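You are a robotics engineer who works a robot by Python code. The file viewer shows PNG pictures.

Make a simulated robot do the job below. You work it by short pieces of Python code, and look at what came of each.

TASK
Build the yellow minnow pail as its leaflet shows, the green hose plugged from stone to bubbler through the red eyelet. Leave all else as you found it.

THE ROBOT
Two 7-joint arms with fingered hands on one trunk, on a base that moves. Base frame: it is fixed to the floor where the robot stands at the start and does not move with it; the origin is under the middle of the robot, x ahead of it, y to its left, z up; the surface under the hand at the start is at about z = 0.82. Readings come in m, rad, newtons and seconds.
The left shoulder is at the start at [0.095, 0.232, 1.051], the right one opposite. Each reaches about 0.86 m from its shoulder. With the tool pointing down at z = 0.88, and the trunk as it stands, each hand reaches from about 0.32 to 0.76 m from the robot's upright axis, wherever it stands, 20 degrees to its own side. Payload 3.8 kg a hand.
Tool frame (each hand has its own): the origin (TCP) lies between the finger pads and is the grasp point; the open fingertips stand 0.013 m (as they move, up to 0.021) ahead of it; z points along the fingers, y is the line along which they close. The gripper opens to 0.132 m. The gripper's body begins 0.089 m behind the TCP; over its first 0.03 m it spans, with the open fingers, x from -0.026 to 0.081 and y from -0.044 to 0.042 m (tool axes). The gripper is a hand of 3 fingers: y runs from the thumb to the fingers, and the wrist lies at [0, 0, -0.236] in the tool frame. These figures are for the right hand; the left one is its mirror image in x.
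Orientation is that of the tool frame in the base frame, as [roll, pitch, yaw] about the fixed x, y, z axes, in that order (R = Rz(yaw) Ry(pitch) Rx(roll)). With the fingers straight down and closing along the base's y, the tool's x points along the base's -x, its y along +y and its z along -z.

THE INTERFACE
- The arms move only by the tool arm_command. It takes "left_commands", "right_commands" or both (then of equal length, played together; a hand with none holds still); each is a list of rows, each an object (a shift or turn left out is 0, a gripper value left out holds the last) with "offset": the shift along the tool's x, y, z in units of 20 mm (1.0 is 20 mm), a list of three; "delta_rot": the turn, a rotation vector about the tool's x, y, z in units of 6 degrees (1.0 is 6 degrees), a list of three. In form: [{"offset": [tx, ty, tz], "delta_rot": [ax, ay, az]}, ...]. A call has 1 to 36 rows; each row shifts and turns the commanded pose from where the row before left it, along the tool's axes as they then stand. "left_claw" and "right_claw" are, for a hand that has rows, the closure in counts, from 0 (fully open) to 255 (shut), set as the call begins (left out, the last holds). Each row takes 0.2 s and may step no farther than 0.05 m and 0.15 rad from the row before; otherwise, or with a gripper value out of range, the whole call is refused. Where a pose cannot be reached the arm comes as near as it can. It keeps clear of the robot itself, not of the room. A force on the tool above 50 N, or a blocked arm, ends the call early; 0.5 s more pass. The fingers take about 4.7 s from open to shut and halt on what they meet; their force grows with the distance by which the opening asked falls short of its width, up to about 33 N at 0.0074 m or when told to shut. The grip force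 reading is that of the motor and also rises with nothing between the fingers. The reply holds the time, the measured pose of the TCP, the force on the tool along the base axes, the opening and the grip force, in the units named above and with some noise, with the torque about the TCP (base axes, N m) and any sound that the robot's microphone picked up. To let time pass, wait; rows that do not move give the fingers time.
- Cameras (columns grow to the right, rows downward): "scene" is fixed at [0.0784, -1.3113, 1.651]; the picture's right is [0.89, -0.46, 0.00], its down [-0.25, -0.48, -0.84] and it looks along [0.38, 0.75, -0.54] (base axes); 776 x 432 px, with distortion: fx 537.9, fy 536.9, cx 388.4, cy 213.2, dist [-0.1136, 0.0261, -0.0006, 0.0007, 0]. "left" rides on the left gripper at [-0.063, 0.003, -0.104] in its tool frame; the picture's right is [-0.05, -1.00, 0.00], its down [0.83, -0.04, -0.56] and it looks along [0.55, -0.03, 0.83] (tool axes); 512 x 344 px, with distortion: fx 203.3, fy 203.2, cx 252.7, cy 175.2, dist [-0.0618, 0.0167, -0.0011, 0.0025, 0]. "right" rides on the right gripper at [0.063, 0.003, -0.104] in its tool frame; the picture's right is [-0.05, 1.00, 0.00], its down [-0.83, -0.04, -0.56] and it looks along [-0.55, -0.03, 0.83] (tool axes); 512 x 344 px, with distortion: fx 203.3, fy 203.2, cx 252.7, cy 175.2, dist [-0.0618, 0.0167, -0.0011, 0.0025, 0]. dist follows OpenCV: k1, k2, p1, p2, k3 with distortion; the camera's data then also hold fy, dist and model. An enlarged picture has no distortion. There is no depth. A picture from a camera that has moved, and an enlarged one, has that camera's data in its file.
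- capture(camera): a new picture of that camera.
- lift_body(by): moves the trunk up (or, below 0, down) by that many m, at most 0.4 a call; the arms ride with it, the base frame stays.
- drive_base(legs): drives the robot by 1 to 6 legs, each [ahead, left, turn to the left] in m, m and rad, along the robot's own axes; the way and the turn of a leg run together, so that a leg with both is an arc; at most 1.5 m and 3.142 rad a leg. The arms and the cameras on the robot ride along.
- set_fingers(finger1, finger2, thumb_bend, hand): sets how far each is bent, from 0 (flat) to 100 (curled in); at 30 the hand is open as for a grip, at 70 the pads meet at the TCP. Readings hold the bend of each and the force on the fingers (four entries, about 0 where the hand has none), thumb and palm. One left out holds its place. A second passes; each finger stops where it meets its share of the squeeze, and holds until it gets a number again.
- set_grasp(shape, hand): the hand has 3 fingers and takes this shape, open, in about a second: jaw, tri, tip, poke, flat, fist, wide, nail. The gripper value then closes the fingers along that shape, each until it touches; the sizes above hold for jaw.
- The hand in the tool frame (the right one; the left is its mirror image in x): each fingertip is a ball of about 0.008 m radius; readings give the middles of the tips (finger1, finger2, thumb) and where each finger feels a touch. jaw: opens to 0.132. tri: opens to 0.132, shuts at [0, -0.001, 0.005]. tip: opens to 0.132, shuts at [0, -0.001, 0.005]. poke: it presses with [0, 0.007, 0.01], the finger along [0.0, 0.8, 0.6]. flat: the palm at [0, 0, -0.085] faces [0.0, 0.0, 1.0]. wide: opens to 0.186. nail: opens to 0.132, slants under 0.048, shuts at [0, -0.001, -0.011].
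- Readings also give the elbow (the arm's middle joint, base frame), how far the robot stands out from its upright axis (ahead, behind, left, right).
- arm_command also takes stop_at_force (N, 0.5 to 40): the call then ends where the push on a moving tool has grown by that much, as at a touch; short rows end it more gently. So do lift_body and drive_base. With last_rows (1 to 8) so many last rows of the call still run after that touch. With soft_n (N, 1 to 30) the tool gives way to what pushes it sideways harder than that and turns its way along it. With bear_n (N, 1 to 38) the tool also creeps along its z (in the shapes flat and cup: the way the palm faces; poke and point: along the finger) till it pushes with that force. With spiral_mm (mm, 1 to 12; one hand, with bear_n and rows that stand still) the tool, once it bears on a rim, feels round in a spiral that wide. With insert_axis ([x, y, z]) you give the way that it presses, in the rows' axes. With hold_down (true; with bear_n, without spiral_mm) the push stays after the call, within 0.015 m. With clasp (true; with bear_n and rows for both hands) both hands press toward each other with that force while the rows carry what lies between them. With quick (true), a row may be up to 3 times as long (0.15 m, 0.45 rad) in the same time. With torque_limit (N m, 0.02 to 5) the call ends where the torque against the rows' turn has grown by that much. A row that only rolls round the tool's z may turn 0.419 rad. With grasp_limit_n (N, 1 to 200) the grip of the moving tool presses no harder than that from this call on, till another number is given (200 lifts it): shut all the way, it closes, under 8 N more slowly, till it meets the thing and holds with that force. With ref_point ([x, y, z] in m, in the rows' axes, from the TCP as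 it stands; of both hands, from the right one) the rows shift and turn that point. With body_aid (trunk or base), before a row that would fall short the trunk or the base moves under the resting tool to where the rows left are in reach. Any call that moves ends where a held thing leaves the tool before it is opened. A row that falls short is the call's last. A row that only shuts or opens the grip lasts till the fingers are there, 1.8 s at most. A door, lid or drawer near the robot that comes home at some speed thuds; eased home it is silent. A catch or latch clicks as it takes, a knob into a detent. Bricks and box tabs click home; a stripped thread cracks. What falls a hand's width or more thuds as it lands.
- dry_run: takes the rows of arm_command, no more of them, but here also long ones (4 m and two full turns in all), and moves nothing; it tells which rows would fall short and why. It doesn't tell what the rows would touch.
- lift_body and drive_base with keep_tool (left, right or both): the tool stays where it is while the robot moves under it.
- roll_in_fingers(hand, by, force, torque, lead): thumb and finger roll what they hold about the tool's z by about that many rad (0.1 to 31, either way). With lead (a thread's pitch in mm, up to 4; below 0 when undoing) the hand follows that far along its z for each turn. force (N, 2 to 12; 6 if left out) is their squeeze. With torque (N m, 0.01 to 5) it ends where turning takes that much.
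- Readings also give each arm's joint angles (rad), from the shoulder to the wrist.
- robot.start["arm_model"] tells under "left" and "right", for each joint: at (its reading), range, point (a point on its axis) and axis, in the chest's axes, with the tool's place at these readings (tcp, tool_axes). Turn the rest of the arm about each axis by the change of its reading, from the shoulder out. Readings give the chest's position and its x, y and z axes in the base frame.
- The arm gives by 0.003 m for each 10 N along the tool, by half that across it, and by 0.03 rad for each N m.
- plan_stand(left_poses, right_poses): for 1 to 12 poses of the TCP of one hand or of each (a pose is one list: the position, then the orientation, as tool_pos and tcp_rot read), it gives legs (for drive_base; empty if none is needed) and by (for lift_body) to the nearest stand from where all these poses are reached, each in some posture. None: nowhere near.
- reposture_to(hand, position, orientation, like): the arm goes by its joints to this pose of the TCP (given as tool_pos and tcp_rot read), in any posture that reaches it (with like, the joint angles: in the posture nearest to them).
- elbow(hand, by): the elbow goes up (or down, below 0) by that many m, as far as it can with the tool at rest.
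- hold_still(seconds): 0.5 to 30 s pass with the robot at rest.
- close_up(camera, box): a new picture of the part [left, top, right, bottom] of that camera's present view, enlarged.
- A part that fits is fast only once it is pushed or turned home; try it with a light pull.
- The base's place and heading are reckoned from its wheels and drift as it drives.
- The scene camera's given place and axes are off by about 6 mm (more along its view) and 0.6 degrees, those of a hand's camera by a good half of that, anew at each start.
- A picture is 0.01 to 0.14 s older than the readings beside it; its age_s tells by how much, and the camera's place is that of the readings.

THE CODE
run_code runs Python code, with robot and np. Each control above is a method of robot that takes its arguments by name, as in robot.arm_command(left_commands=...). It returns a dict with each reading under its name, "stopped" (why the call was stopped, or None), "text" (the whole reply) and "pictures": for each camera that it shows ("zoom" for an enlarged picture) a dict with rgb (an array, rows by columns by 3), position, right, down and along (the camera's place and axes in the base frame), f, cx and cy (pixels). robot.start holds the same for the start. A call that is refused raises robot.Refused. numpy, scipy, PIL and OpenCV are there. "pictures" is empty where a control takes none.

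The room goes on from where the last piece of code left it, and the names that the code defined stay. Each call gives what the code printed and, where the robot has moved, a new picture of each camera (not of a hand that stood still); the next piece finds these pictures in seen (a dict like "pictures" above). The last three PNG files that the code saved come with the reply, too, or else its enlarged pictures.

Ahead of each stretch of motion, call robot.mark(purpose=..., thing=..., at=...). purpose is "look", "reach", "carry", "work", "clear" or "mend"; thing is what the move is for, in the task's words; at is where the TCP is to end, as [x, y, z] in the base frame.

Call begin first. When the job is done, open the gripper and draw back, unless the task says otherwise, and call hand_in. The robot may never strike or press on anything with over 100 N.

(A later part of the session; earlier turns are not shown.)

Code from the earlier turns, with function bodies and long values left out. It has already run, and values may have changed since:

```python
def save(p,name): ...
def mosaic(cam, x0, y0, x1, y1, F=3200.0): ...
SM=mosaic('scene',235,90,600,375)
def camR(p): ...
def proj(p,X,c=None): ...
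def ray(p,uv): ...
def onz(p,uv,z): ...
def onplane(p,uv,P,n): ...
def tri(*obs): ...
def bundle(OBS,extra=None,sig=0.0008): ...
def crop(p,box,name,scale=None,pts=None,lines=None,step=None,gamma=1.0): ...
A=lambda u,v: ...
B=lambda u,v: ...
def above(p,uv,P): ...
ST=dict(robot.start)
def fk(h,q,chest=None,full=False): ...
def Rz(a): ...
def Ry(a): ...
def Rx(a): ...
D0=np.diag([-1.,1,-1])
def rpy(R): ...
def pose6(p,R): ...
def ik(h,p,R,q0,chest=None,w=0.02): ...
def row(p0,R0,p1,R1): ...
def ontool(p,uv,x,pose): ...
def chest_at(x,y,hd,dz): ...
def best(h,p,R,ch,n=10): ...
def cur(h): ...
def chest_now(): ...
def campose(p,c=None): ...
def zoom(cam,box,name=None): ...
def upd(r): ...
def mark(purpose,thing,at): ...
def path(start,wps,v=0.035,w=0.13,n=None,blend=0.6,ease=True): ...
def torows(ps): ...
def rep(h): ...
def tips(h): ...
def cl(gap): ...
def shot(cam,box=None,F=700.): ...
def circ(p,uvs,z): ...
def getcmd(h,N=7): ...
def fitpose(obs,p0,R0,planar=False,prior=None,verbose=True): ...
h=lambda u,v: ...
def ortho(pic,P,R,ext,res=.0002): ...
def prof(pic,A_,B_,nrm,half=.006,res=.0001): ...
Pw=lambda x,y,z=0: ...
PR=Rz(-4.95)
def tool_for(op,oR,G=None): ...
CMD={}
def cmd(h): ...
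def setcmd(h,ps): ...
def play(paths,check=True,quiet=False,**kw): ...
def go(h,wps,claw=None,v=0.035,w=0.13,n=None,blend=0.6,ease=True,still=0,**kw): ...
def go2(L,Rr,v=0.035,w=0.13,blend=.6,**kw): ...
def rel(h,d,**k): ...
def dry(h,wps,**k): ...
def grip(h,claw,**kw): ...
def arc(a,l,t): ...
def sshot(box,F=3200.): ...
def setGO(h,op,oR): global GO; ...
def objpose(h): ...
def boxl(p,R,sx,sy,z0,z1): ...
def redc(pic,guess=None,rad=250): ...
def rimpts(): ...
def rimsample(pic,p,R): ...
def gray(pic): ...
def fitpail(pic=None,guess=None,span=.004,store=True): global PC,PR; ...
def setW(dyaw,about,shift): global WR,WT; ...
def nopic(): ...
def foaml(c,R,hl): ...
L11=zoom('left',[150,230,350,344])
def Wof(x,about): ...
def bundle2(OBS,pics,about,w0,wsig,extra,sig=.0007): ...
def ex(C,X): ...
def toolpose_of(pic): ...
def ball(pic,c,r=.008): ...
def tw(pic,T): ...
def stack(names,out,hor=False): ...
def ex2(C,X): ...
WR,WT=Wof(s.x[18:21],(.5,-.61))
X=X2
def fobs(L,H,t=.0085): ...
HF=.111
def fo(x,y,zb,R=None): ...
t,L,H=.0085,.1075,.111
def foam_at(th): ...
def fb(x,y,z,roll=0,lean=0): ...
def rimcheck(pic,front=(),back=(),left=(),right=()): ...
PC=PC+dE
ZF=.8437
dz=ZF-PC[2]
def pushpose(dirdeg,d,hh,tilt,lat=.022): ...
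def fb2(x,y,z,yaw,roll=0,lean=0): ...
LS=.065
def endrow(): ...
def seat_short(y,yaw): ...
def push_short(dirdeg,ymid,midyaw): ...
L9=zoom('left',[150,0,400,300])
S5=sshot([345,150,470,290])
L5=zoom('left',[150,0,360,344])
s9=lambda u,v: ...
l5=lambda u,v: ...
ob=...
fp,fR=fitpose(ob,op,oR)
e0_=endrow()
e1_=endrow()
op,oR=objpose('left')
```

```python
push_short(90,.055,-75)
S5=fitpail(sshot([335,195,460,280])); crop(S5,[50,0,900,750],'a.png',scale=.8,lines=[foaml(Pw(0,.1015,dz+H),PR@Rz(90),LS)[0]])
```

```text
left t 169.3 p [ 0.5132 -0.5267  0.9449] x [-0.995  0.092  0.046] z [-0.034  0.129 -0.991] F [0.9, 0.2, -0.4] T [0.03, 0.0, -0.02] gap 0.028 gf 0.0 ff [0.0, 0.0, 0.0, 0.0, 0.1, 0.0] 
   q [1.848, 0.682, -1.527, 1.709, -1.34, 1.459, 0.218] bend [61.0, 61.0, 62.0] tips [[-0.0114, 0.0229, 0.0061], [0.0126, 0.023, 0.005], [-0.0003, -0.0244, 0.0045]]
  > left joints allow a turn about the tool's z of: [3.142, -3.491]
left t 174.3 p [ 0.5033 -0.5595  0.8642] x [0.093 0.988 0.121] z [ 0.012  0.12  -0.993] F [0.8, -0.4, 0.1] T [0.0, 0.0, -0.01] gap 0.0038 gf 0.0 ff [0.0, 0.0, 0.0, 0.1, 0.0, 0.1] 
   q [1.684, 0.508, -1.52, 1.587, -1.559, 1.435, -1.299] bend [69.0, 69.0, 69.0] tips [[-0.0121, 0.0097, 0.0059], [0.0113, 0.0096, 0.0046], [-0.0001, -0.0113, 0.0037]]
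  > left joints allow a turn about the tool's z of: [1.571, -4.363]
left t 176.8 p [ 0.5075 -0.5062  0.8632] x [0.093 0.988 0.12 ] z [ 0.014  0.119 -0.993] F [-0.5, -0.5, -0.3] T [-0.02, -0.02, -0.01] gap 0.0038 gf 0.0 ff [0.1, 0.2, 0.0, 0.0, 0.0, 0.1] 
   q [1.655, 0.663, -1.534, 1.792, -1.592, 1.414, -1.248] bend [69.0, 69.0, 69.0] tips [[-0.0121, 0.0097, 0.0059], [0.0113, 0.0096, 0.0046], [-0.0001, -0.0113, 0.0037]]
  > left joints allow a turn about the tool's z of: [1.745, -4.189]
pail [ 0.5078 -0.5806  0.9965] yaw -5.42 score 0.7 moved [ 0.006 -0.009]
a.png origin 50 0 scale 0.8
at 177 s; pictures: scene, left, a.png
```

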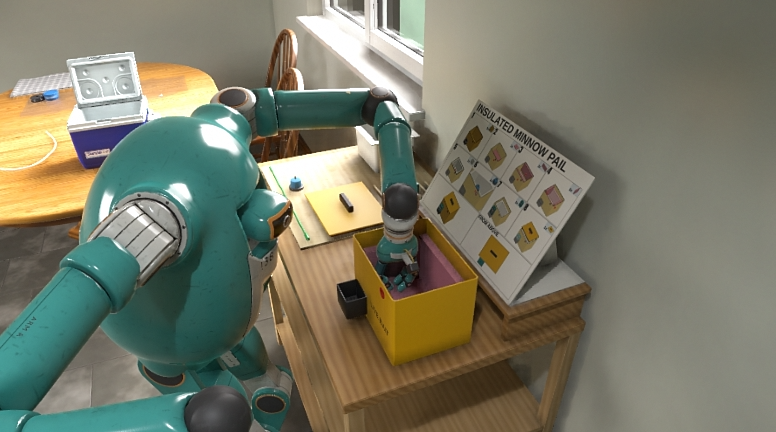

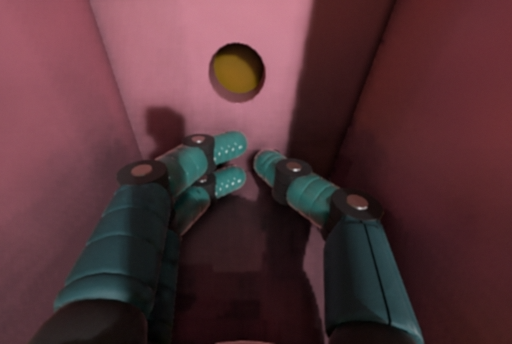

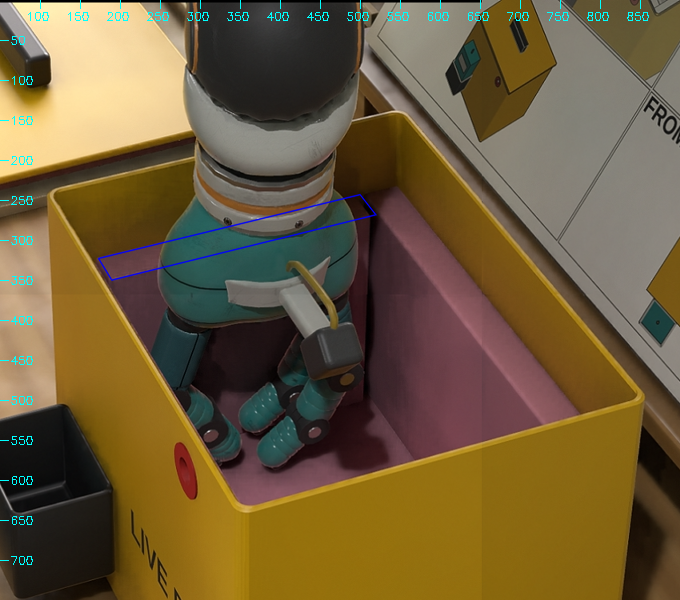

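```python
go('left',[pushpose(90,.0758,.014,7,.009)],n=1,ease=False)
LC=(X['linFL']+X['linBR'])/2; LR=Rz(-3.7); Rl=LR@Rz(-90)@D0
gp=LC+LR@[.0018,0,-.062]; print(LC)
mark('reach','white liner',gp)
go('left',[pushpose(90,.062,.025,6,.006),pushpose(90,.05,.175,3,0),([.58,-.36,1.06],Rl),(LC+[-.04,-.08,.085],Rl),(gp+[0,0,.10],Rl)],v=.04,blend=.4)
def linerl(p,R): return boxl(p,R,.0803,.1055,0,0)[:1]+boxl(p,R,.0605,.085,0,0)[:1]
L9=zoom('left',[60,0,460,270]); crop(L9,[0,0,512,346],'a.png',scale=1.8,lines=linerl(LC,LR))
S5=fitpail(sshot([335,195,460,280])); crop(S5,[50,0,900,750],'b.png',scale=.8,lines=[foaml(Pw(0,.1015,dz+H),PR@Rz(90),LS)[0]]); stack(['a.png','b.png'],'ab.png',True)
```

```text
left t 177.4 p [ 0.5057 -0.5055  0.8621] x [0.093 0.988 0.12 ] z [ 0.012  0.119 -0.993] F [0.7, -0.5, 0.5] T [-0.01, 0.01, -0.04] gap 0.0038 gf 0.1 ff [0.0, 1.3, 0.1, 0.1, 0.0, 0.0] 
   q [1.655, 0.667, -1.534, 1.801, -1.593, 1.414, -1.244] bend [69.0, 69.0, 69.0] tips [[-0.0121, 0.0097, 0.0059], [0.0113, 0.0096, 0.0046], [-0.0001, -0.0113, 0.0037]]
  > left_touch: [-, [0.0185, 0.011, 0.0059], -]
  > left joints allow a turn about the tool's z of: [1.745, -4.189]
[0.7878 0.1005 0.9447]
Traceback (most recent call last):
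  File "code81", line 5, in <module>
    go('left',[pushpose(90,.062,.025,6,.006),pushpose(90,.05,.175,3,0),([.58,-.36,1.06],Rl),(LC+[-.04,-.08,.085],Rl),(gp+[0,0,.10],Rl)],v=.04,blend=.4)
    ~~^^^^^^^^^^^^^^^^^^^^^^^^^^^^^^^^^^^^^^^^^^^^^^^^^^^^^^^^^^^^^^^^^^^^^^^^^^^^^^^^^^^^^^^^^^^^^^^^^^^^^^^^^^^^^^^^^^^^^^^^^^^^^^^^^^^^^^^^^^^^^^^^^
  File "code30", line 28, in go
    return play({h:ps},**kw)
  File "code30", line 16, in play
    if 'fall short' in tx: raise RuntimeError(tx)
                           ^^^^^^^^^^^^^^^^^^^^^^
RuntimeError: left hand would fall short: row 23, 24 (row 23: joint 7 at its end (1 is at the shoulder); short by 0.028 m and 0.0 rad; another posture of the arm reaches the last pose; with body_aid the robot looks for a place from which the rows are in reach)
left fingertips at the last pose, as now bent (base frame): [[0.801, 0.08, 0.976], [0.803, 0.104, 0.977], [0.781, 0.093, 0.978]]
at 177 s; pictures: scene
```

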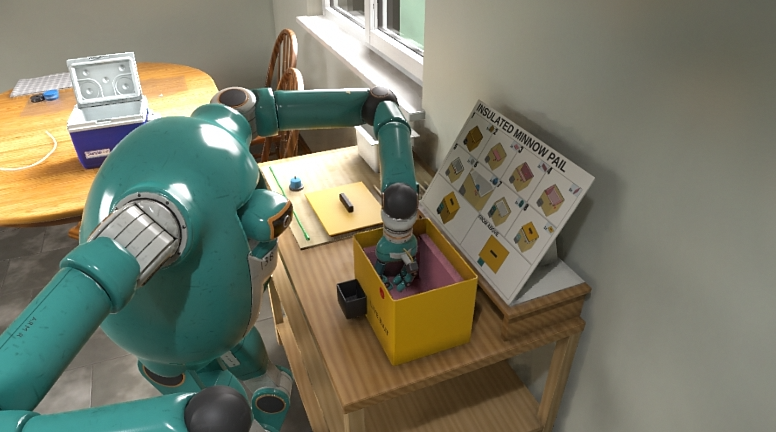

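```python
Rl=LR@Rz(90)@D0
gp=LC+LR@[-.0018,0,-.062]
mark('reach','white liner',gp)
go('left',[pushpose(90,.062,.025,6,.006),pushpose(90,.05,.17,3,0),([.58,-.34,1.06],Rz(-35)@D0),(LC+[-.06,-.11,.085],Rz(55)@D0),(gp+[0,0,.10],Rl)],v=.04,w=.14,blend=.4)
def linerl(p,R): return boxl(p,R,.0803,.1055,0,0)[:1]+boxl(p,R,.0605,.085,0,0)[:1]
L9=zoom('left',[60,0,460,270]); crop(L9,[0,0,512,346],'a.png',scale=1.8,lines=linerl(LC,LR))
S5=fitpail(sshot([335,195,460,280])); crop(S5,[50,0,900,750],'b.png',scale=.8,lines=[foaml(Pw(0,.1015,dz+H),PR@Rz(90),LS)[0]]); stack(['a.png','b.png'],'ab.png',True)
```

```text
left t 183.8 p [0.7869 0.0998 0.9822] x [-0.063 -0.998  0.005] z [ 0.002 -0.005 -1.   ] F [0.1, -0.2, -0.6] T [0.01, 0.0, 0.01] gap 0.0038 gf 0.0 ff [0.0, 0.1, 0.1, 0.0, 0.0, 0.0] 
   q [1.508, 1.799, -1.717, 0.998, -1.1, 1.384, -0.096] bend [69.0, 69.0, 69.0] tips [[-0.0121, 0.0097, 0.0059], [0.0113, 0.0096, 0.0046], [-0.0001, -0.0113, 0.0037]]
  > left joints allow a turn about the tool's z of: [2.793, -2.967]
a.png origin 0 0 scale 1.8
pail [ 0.5077 -0.5801  0.9965] yaw -5.36 score 0.84 moved [ 0.006  -0.0085]
b.png origin 50 0 scale 0.8
at 184 s; pictures: scene, left, ab.png
```

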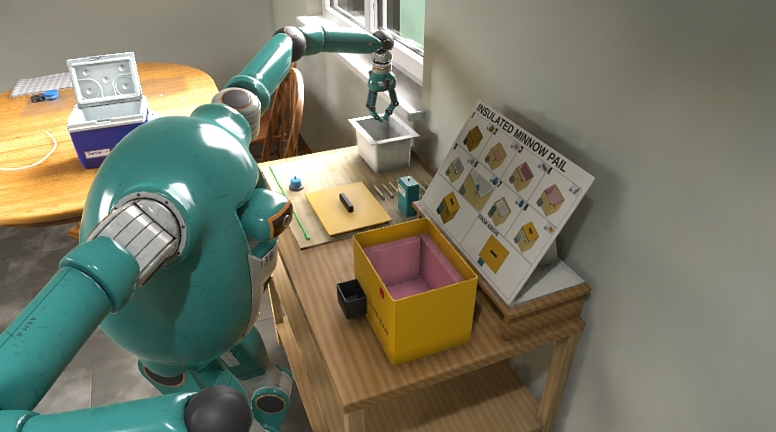

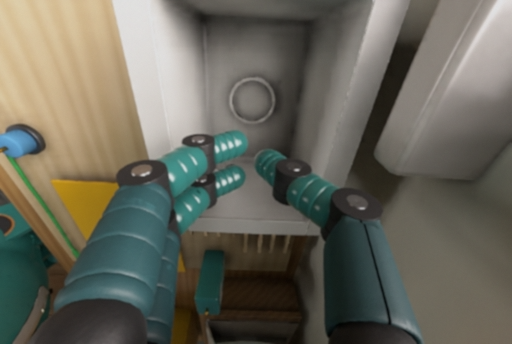

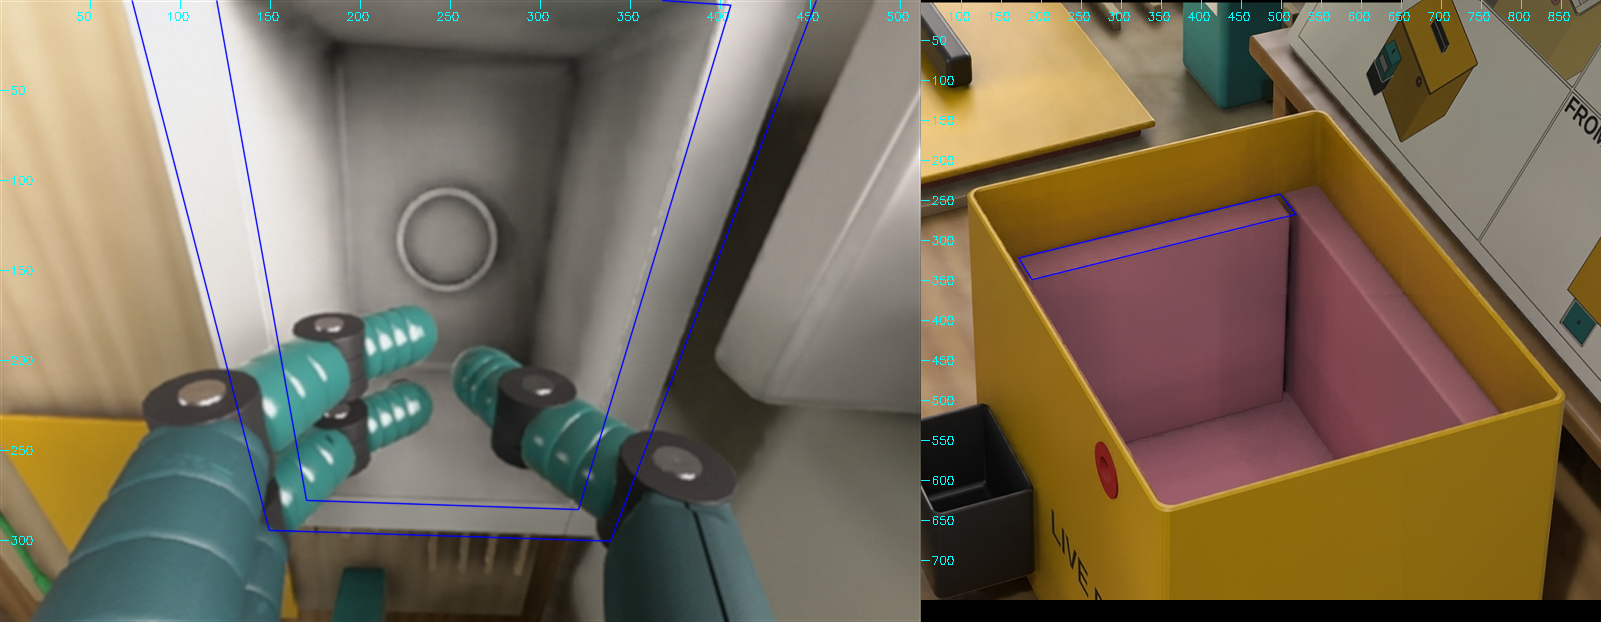

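```python
Lr=zoom('left',[210,70,295,127]); Lr['W']=(WR.copy(),WT.copy())
def ringl(c,r): return [np.array(c)+r*np.array([np.cos(a),np.sin(a),0]) for a in np.linspace(0,2*np.pi,41)]
LC=LC+[-.002,.002,0]
crop(Lr,[0,0,512,346],'a.png',scale=1.5,lines=[ringl([LC[0],LC[1],.836],.022)])
gp=LC+LR@[-.0018,0,-.062]
go('left',[(gp+[0,0,.05],Rl),(gp,Rl)],v=.02)
grip('left',cl(.055),grasp_limit_n=200)
Lr2=zoom('left',[170,50,330,160]); Lr2['W']=(WR.copy(),WT.copy()); crop(Lr2,[0,0,512,346],'b.png',scale=1.5,lines=[ringl([LC[0],LC[1],.836],.022)]); stack(['a.png','b.png'],'ab.png',True)
```

```text
a.png origin 0 0 scale 1.5
left t 185.5 p [0.7847 0.1025 0.882 ] x [-0.063 -0.998  0.003] z [ 0.    -0.003 -1.   ] F [0.5, 0.0, -0.4] T [0.0, 0.01, -0.01] gap 0.0038 gf 0.0 ff [0.1, 0.1, 0.0, 0.0, 0.0, 0.1] 
   q [1.276, 1.703, -1.768, 0.993, -0.942, 1.131, -0.145] bend [69.0, 69.0, 69.0] tips [[-0.0121, 0.0097, 0.0059], [0.0113, 0.0096, 0.0046], [-0.0001, -0.0113, 0.0037]]
  > left joints allow a turn about the tool's z of: [2.793, -3.142]
left t 190.7 p [0.785  0.1022 0.8822] x [-0.066 -0.998  0.001] z [ 0.009 -0.002 -1.   ] F [1.8, 0.2, 2.2] T [-0.02, -0.24, 0.0] gap 0.0338 gf 0.1 ff [53.4, 52.2, 0.0, 0.0, 104.5, 0.0] 
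   q [1.278, 1.71, -1.766, 1.004, -0.946, 1.122, -0.143] bend [57.0, 57.0, 62.0] tips [[-0.0116, 0.029, 0.0046], [0.0117, 0.0292, 0.0051], [-0.0001, -0.0212, 0.0048]]
  > left_touch: [[-0.0122, 0.0614, -0.0445], [0.0113, 0.0609, -0.0444], [-0.0004, -0.0601, -0.0427]]
  > left joints allow a turn about the tool's z of: [2.793, -3.142]
b.png origin 0 0 scale 1.5
at 191 s; pictures: scene, left, ab.png
```

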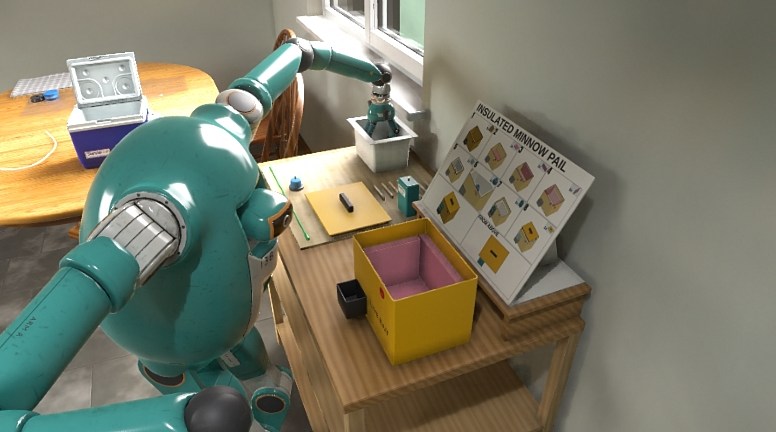

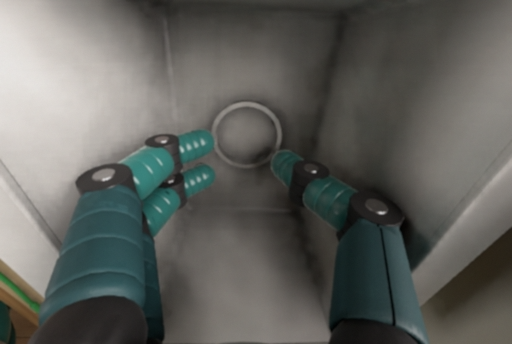

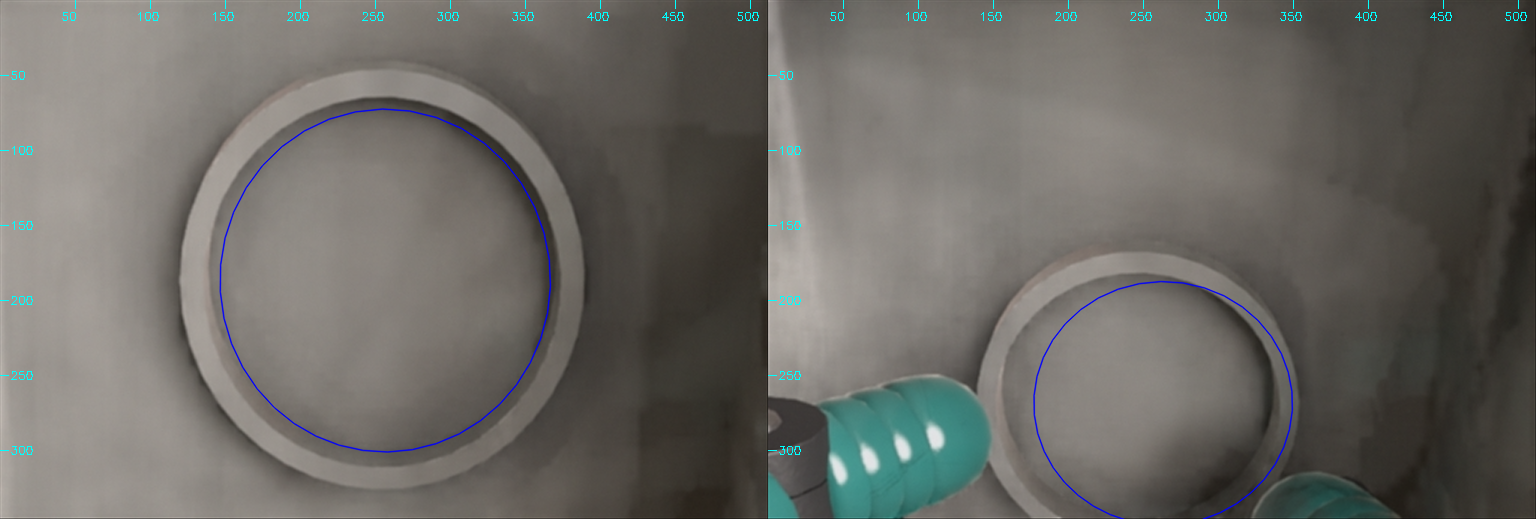

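```python
grip('left',cl(.036)); nopic()
```

```text
left t 193.4 p [0.785  0.1022 0.8823] x [-0.066 -0.998  0.001] z [ 0.009 -0.002 -1.   ] F [0.7, 0.6, 2.1] T [-0.01, -0.28, 0.01] gap 0.0338 gf 0.1 ff [39.3, 37.8, 0.1, 0.1, 76.4, 0.1] 
   q [1.278, 1.712, -1.766, 1.004, -0.946, 1.122, -0.143] bend [58.0, 57.0, 62.0] tips [[-0.0121, 0.0278, 0.0046], [0.0117, 0.0301, 0.0056], [-0.0001, -0.0212, 0.0048]]
  > left_touch: [[-0.0122, 0.0616, -0.0438], [0.0111, 0.0611, -0.044], [-0.0002, -0.0602, -0.0425]]
  > left joints allow a turn about the tool's z of: [2.793, -3.142]
at 193 s; pictures: scene, n.png
```

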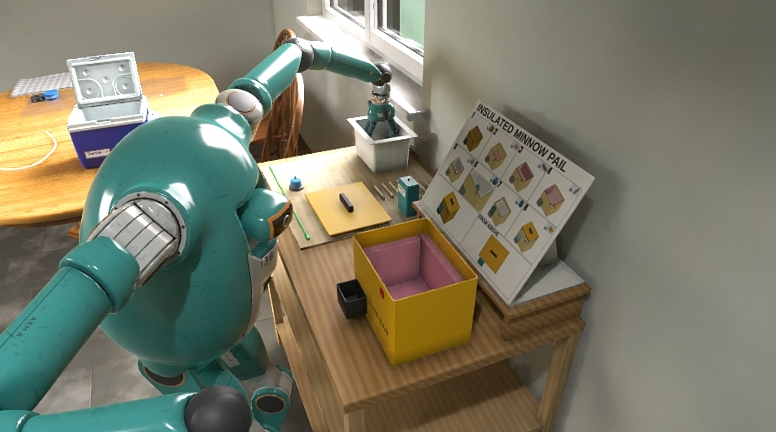

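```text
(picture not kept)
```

```python
grip('left',cl(.031)); nopic()
```

```text
left t 194.6 p [0.785  0.1016 0.883 ] x [-0.065 -0.998  0.002] z [ 0.002 -0.002 -1.   ] F [-1.3, 0.3, 0.7] T [0.02, -0.03, 0.02] gap 0.0296 gf 0.0 ff [0.0, 0.1, 0.0, 0.1, 0.4, 0.0] 
   q [1.278, 1.705, -1.766, 0.995, -0.944, 1.131, -0.145] bend [61.0, 61.0, 61.0] tips [[-0.0119, 0.0226, 0.0045], [0.012, 0.0228, 0.0047], [-0.0005, -0.0227, 0.0039]]
STOPPED: stopped in row 1 (left hand): the held thing left the tool; the commanded pose is now the measured one
  > left_touch: [-, -, [0.0, -0.0605, -0.0437]]
  > left joints allow a turn about the tool's z of: [2.793, -3.142]
  > stopped in row 1 (left hand): the held thing left the tool; the commanded pose is now the measured one
at 195 s; pictures: scene, left, n.png
```

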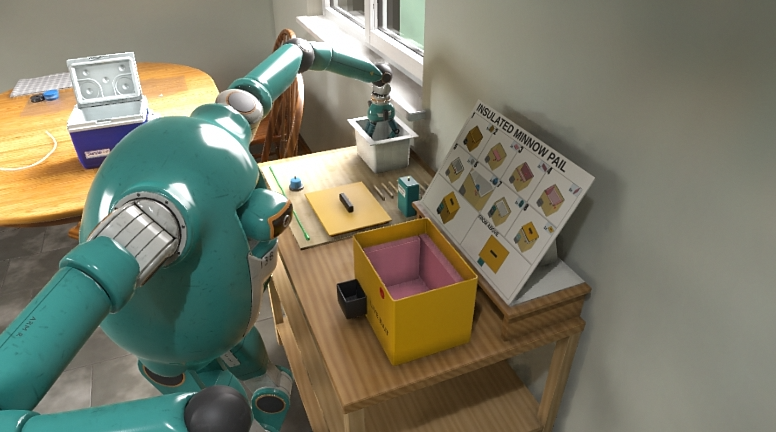

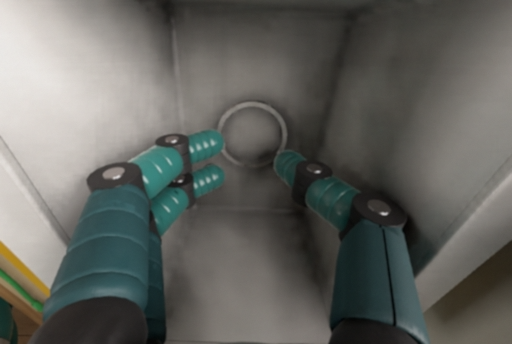

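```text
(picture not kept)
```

```python
print('sill',tri((L11,h(255,460)),(SM,A(780,65))))
CMD.pop('left',None); p,R=cmd('left')
Rl=LR@Ry(-12)@D0
gp=LC+LR@[0,0,-.028]
mark('mend','white liner',gp)
go('left',[(p+[0,0,.05],None),(gp+[0,0,.058],Rl)],v=.03,w=.14,blend=.4)
r=upd(robot.set_grasp(shape='wide',hand='left')); rep('left')
grip('left',255*(1-.122/.186))
L9=zoom('left',[0,0,512,344]); crop(L9,[0,0,512,346],'a.png',scale=1.8,lines=linerl(LC,LR)[1:]+[ringl([LC[0],LC[1],.836],.0235)])
S5=zoom('scene',[320,70,450,180]); crop(S5,[130,0,650,436],'b.png',scale=1.4,lines=linerl(LC,LR)); stack(['a.png','b.png'],'ab.png',True)
```

```text
sill (array([0.8766, 0.0876, 0.9794]), [0.0009, 0.0009])
left t 198.0 p [0.7869 0.1021 0.9755] x [-0.976  0.063 -0.208] z [ 0.208 -0.012 -0.978] F [0.1, -0.5, -0.7] T [0.0, 0.02, 0.01] gap 0.0305 gf 0.0 ff [0.0, 0.1, 0.1, 0.1, 0.1, 0.1] 
   q [1.33, 1.976, -1.585, 1.288, -1.112, 1.082, -1.587] bend [61.0, 61.0, 61.0] tips [[-0.0119, 0.0226, 0.0045], [0.012, 0.0228, 0.0047], [-0.0004, -0.0243, 0.0046]]
  > left joints allow a turn about the tool's z of: [1.396, -4.538]
left t 198.9 p [0.7868 0.1023 0.9755] x [-0.976  0.062 -0.209] z [ 0.209 -0.012 -0.978] F [-0.1, -0.4, -0.6] T [0.01, 0.01, 0.03] gap 0.1559 gf 0.1 ff [0.0, 0.1, 0.0, 0.1, 0.0, 0.1] 
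   q [1.33, 1.976, -1.587, 1.288, -1.112, 1.08, -1.585] bend [4.0, 2.0, 31.0] tips [[-0.0124, 0.1011, -0.0114], [0.0124, 0.102, -0.0118], [0.0001, -0.0994, -0.012]]
left t 200.8 p [0.7868 0.1022 0.9754] x [-0.976  0.062 -0.209] z [ 0.209 -0.012 -0.978] F [-0.5, 0.3, 0.4] T [0.01, -0.02, -0.03] gap 0.1228 gf 0.2 ff [0.0, 0.0, 0.1, 0.1, 0.1, 0.0] 
   q [1.33, 1.976, -1.587, 1.288, -1.112, 1.08, -1.585] bend [33.0, 33.0, 32.0] tips [[-0.0131, 0.0682, 0.0052], [0.0122, 0.0682, 0.0064], [-0.0001, -0.0709, 0.0051]]
  > left joints allow a turn about the tool's z of: [1.396, -4.538]
a.png origin 0 0 scale 1.8
b.png origin 130 0 scale 1.4
at 201 s; pictures: scene, left, ab.png
```

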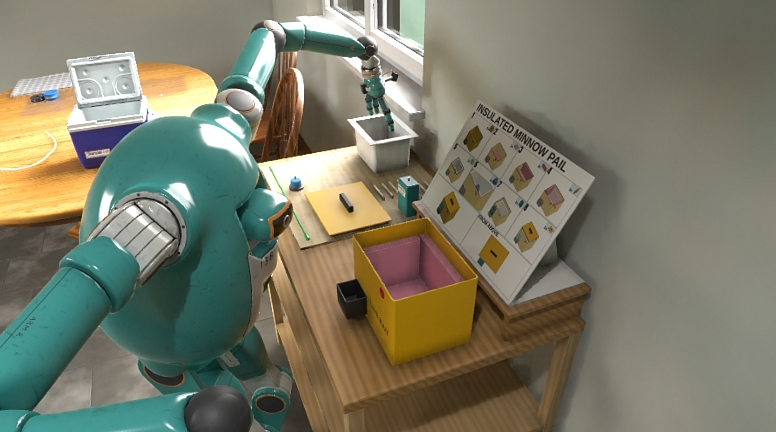

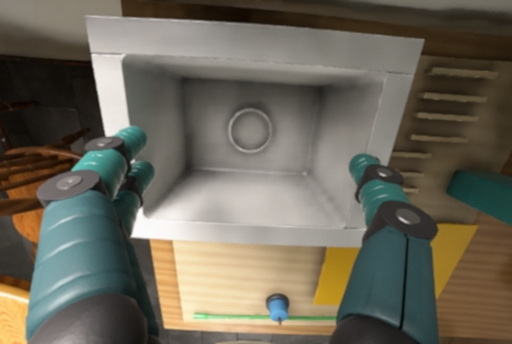

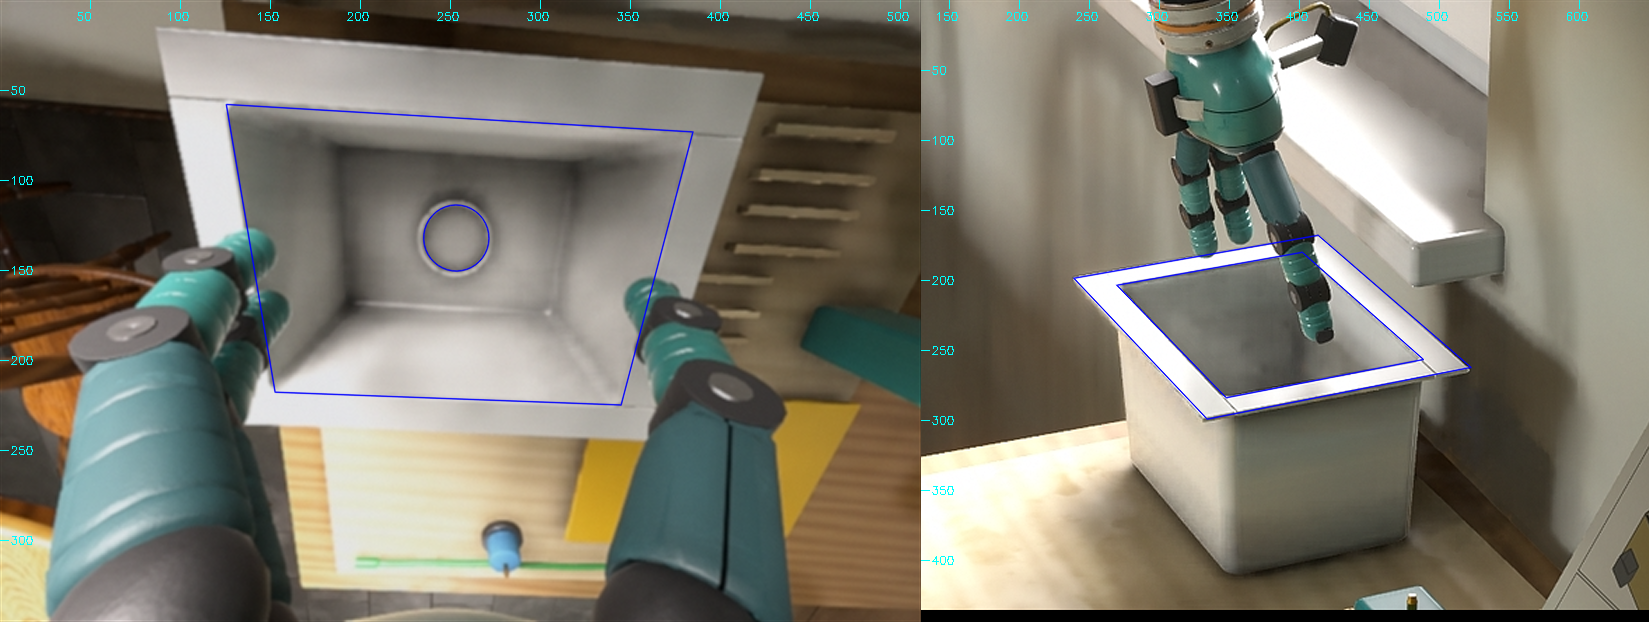

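```python
LC=LC+[.001,0,0]; gp=LC+LR@[-.001,.001,-.020]
mark('reach','white liner',gp)
go('left',[(gp,Rl)],v=.018,quiet=True)
grip('left',round(255*(1-.1385/.186)),grasp_limit_n=10); nopic()
```

```text
left t 203.4 p [0.7864 0.1034 0.9243] x [-0.976  0.062 -0.209] z [ 0.209 -0.013 -0.978] F [0.0, -0.2, -0.5] T [-0.05, 0.0, -0.02] gap 0.1323 gf 0.0 ff [0.7, 0.9, 0.1, 0.1, 1.4, 0.1] 
   q [1.246, 1.923, -1.649, 1.286, -1.045, 0.935, -1.613] bend [28.0, 28.0, 30.0] tips [[-0.0119, 0.0758, 0.0041], [0.0119, 0.0765, 0.0041], [-0.0004, -0.0772, 0.0028]]
  > left_touch: [[-0.0123, 0.0842, 0.0039], [0.0106, 0.0838, 0.004], [0.0005, -0.0861, 0.003]]
  > left joints allow a turn about the tool's z of: [1.396, -4.538]
at 203 s; pictures: scene, left, n.png
```

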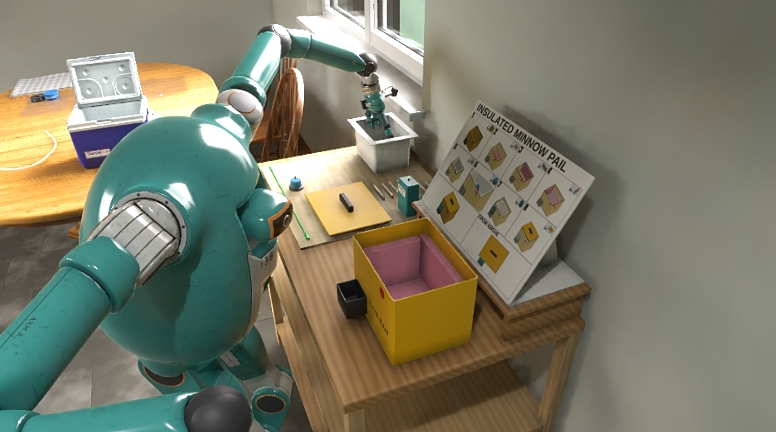

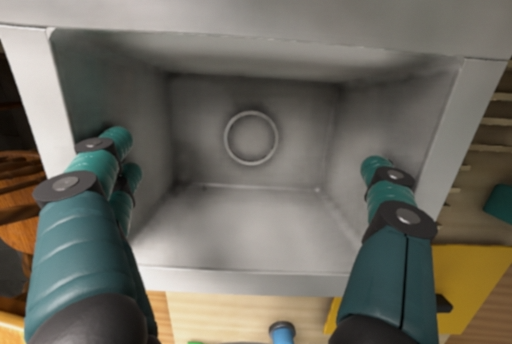

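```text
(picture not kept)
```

```python
grip('left',round(255*(1-.142/.186)),grasp_limit_n=30); nopic()
```

```text
left t 205.6 p [0.7863 0.1032 0.9245] x [-0.976  0.062 -0.208] z [ 0.208 -0.018 -0.978] F [-0.3, -0.5, 0.8] T [-0.18, -0.01, 0.0] gap 0.1404 gf 0.1 ff [1.7, 2.0, 0.0, 0.0, 3.5, 0.0] 
   q [1.244, 1.923, -1.649, 1.283, -1.037, 0.935, -1.618] bend [24.0, 24.0, 31.0] tips [[-0.0114, 0.0799, 0.0015], [0.0117, 0.0803, 0.0028], [0.0, -0.0727, 0.0043]]
  > left_touch: [[-0.0119, 0.0881, 0.0024], [0.012, 0.0884, 0.0014], [-0.0008, -0.0821, 0.0037]]
  > left joints allow a turn about the tool's z of: [1.396, -4.538]
at 206 s; pictures: scene, left, n.png
```

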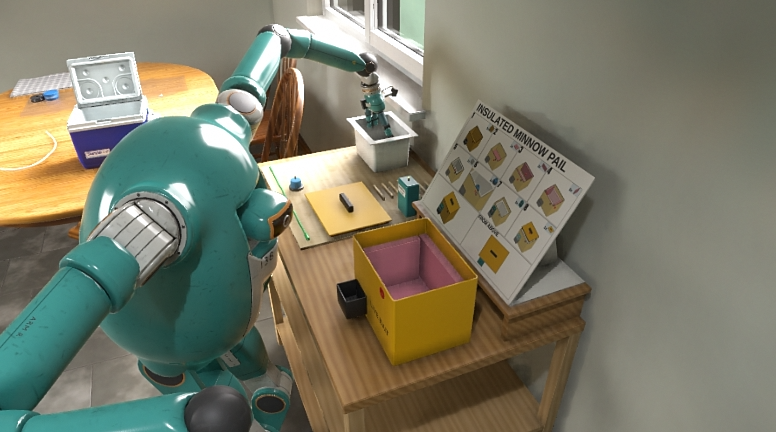

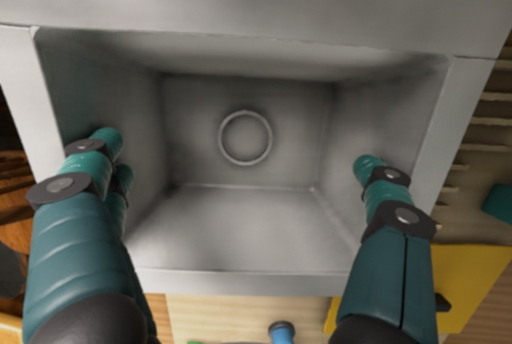

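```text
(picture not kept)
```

```python
grip('left',round(255*(1-.147/.186)))
assert max(ST['left_finger forces'])<25
mark('carry','white liner',[PC[0],PC[1],.94])
rel('left',[-.004,0,.012],n=3,ease=False,still=2)
S5=zoom('scene',[320,70,450,180]); crop(S5,[130,0,650,436],'b.png',scale=1.4,lines=linerl(LC+[-.004,.008,.012],LR)[:1])
```

```text
left t 210.3 p [0.7863 0.1033 0.9246] x [-0.976  0.062 -0.208] z [ 0.208 -0.017 -0.978] F [-0.4, -0.6, 1.0] T [-0.17, 0.04, 0.0] gap 0.1417 gf 0.0 ff [6.1, 7.6, 0.1, 0.0, 13.9, 0.0] 
   q [1.246, 1.923, -1.649, 1.283, -1.04, 0.937, -1.616] bend [23.0, 23.0, 31.0] tips [[-0.0122, 0.0818, 0.0008], [0.0118, 0.0804, 0.0006], [-0.0001, -0.072, 0.0039]]
  > left_touch: [[-0.0119, 0.089, 0.0027], [0.0104, 0.0892, 0.0027], [-0.0003, -0.0819, -0.0167]]
  > left joints allow a turn about the tool's z of: [1.396, -4.538]
left t 211.4 p [0.7813 0.1047 0.9367] x [-0.976  0.062 -0.208] z [ 0.208 -0.012 -0.978] F [0.3, 0.2, -1.3] T [0.01, -0.03, 0.01] gap 0.1379 gf 0.0 ff [7.4, 6.6, 0.0, 0.0, 14.0, 0.0] 
   q [1.255, 1.953, -1.632, 1.316, -1.066, 0.958, -1.595] bend [24.0, 24.0, 31.0] tips [[-0.0122, 0.0818, 0.0008], [0.0118, 0.0804, 0.0006], [0.0004, -0.073, 0.0034]]
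  > left_touch: [[-0.0119, 0.0873, 0.0008], [0.0124, 0.0882, 0.0017], [0.0008, -0.082, -0.0173]]
  > left joints allow a turn about the tool's z of: [1.396, -4.538]
b.png origin 130 0 scale 1.4
at 211 s; pictures: scene, left, b.png
```

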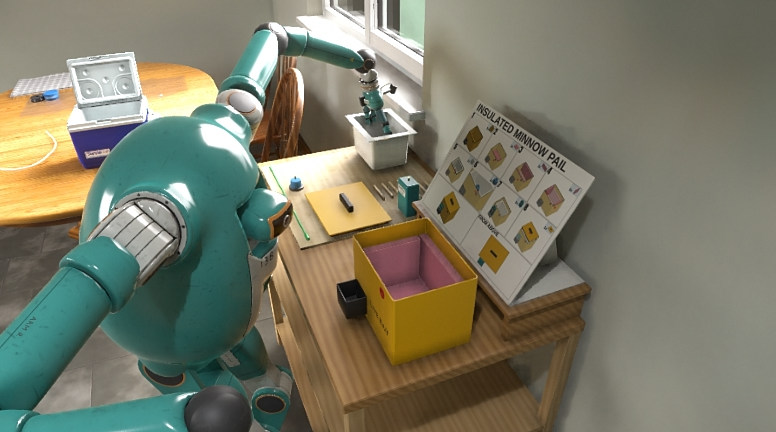

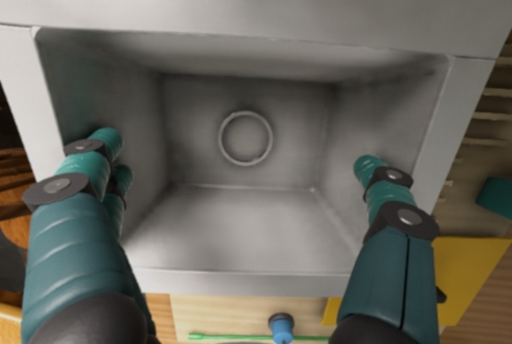

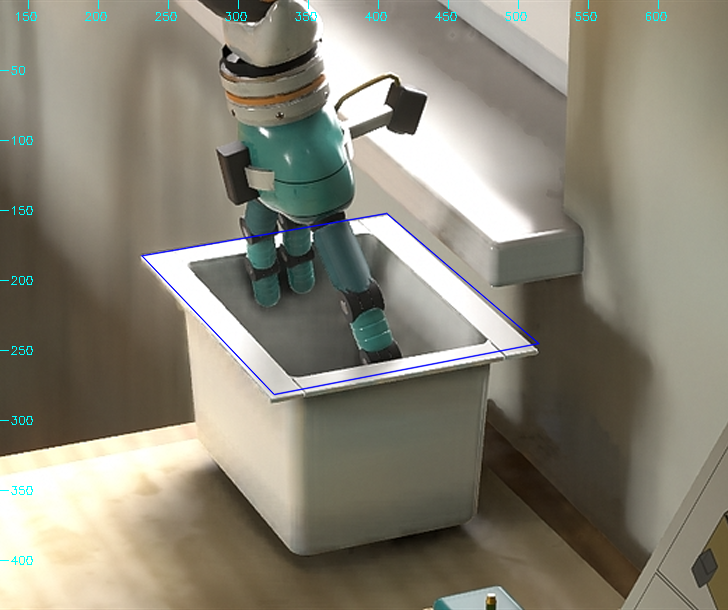

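```python
setGO('left',LC+[-.005,.006,.0115],LR); HL=.1166
p,R=cmd('left')
def lb(x,y,z): return tool_for(Pw(x,y,z+HL),PR)
go('left',[(p+[-.04,-.01,.025],None),(p+[-.10,-.10,.17],None),lb(.03,.2,.03),lb(0,.01,.025),lb(0,0,dz+H+.01)],v=.04,blend=.45)
op,oR=objpose('left')
S5=sshot([340,150,470,290]); crop(S5,[0,100,900,900],'a.png',scale=1,lines=linerl(op,oR)[:1])
L5=zoom('left',[0,0,512,344]); crop(L5,[0,0,512,346],'b.png',scale=1.5); stack(['a.png','b.png'],'ab.png',True)
```

```text
left t 218.7 p [ 0.5077 -0.5854  1.0622] x [-0.974  0.087 -0.209] z [ 0.208 -0.02  -0.978] F [0.0, -0.6, -1.5] T [0.05, -0.01, 0.01] gap 0.1426 gf 0.0 ff [10.2, 11.6, 0.1, 0.0, 21.7, 0.0] 
   q [1.943, 0.597, -1.258, 1.698, -1.511, 1.688, 0.367] bend [24.0, 24.0, 31.0] tips [[-0.0122, 0.0818, 0.0008], [0.0118, 0.0804, 0.0006], [0.0004, -0.073, 0.0034]]
  > left_touch: [[-0.012, 0.0878, 0.0046], [0.0115, 0.088, 0.0051], [0.0019, -0.0821, 0.0024]]
  > left joints allow a turn about the tool's z of: [3.316, -2.618]
a.png origin 0 100 scale 1
b.png origin 0 0 scale 1.5
at 219 s; pictures: scene, left, ab.png
```

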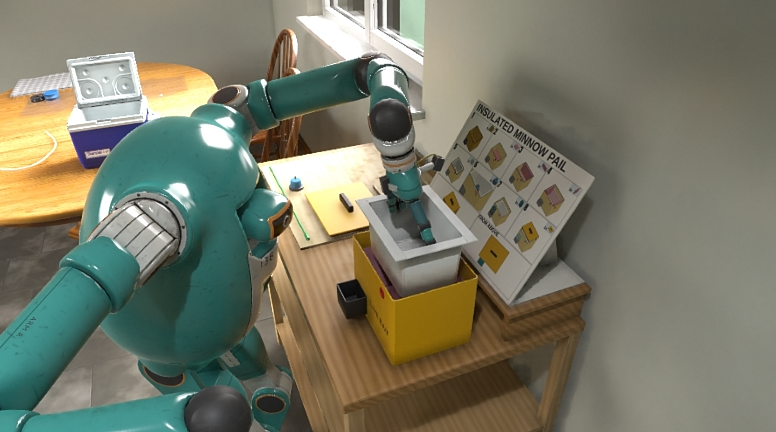

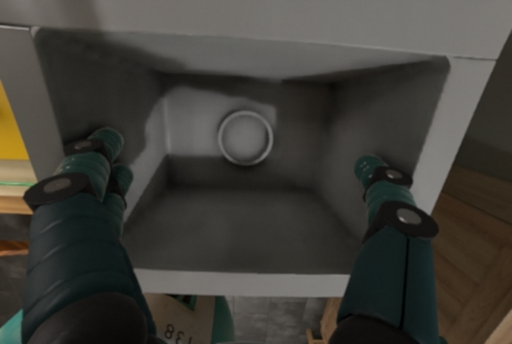

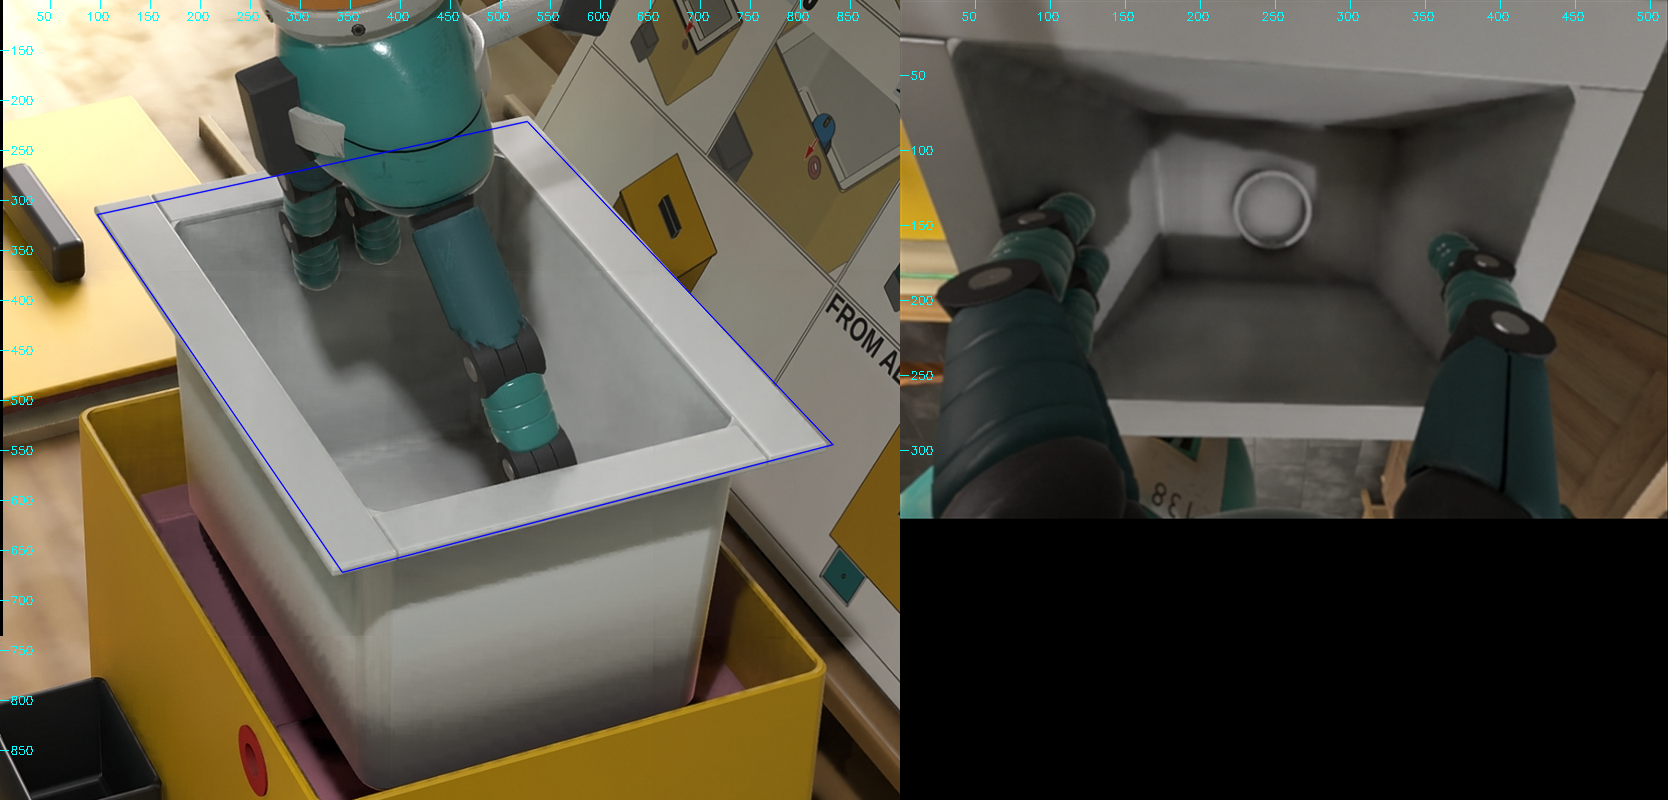

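```python
la,lb_=.0805,.1058; l5=lambda u,v:np.array([(u-900)/1.5,v/1.5])
ob=[(S5,(95,308),[-la,lb_,0]),(S5,(332,671),[-la,-lb_,0]),(S5,(828,541),[la,-lb_,0]),(S5,(530,215),[la,lb_,0]),(L5,l5(1273,209),[0,0,-.108]),(L5,l5(947,39),[.0605,.0855,0]),(L5,l5(1578,87),[.0605,-.0855,0])]
fp,fR=fitpose(ob,op,oR); print(PR.T@(fp-PC)); setGO('left',fp,fR)
r=go('left',[lb(0,0,dz+H+.006),lb(0,0,dz-.003)],v=.005,ease=False,blend=0,stop_at_force=2.5)
op,oR=objpose('left'); print(PR.T@(op-PC),op[2]-HL)
S5=fitpail(sshot([335,195,460,280])); crop(S5,[50,0,900,750],'b.png',scale=.8,lines=linerl(op,oR)[:1]); cmd('left');
```

```text
fit p [ 0.5072 -0.58    1.0818] rpy [ 0.01 -0.14 -5.84] res mm [-0.7  0.5 -0.5 -0.1 -0.9  1.4 -1.4  1.  -0.2 -0.  -0.5 -1.   0.8 -1. ]
[-0.0006  0.      0.0853]
left t 224.0 p [ 0.5095 -0.5858  0.9399] x [-0.974  0.081 -0.211] z [ 0.21  -0.023 -0.977] F [0.6, 2.4, 0.9] T [-0.14, -0.05, -0.02] gap 0.1382 gf 0.0 ff [18.2, 11.2, 0.0, 0.0, 30.7, 0.0] 
   q [1.77, 0.539, -1.412, 1.735, -1.714, 1.517, 0.436] bend [23.0, 23.0, 32.0] tips [[-0.0123, 0.0822, -0.0004], [0.0118, 0.0804, 0.0006], [0.0004, -0.073, 0.0034]]
  > left_touch: [[-0.0114, 0.0893, 0.0023], [0.0113, 0.0894, 0.0049], [-0.0003, -0.0829, -0.0173]]
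  > left joints allow a turn about the tool's z of: [3.316, -2.618]
[ 0.0012 -0.0001 -0.037 ] 0.8429016841643369
pail [ 0.5074 -0.5808  0.9965] yaw -5.22 score 0.41 moved [ 0.0056 -0.0093]
b.png origin 50 0 scale 0.8
at 224 s; pictures: scene, left, b.png
```

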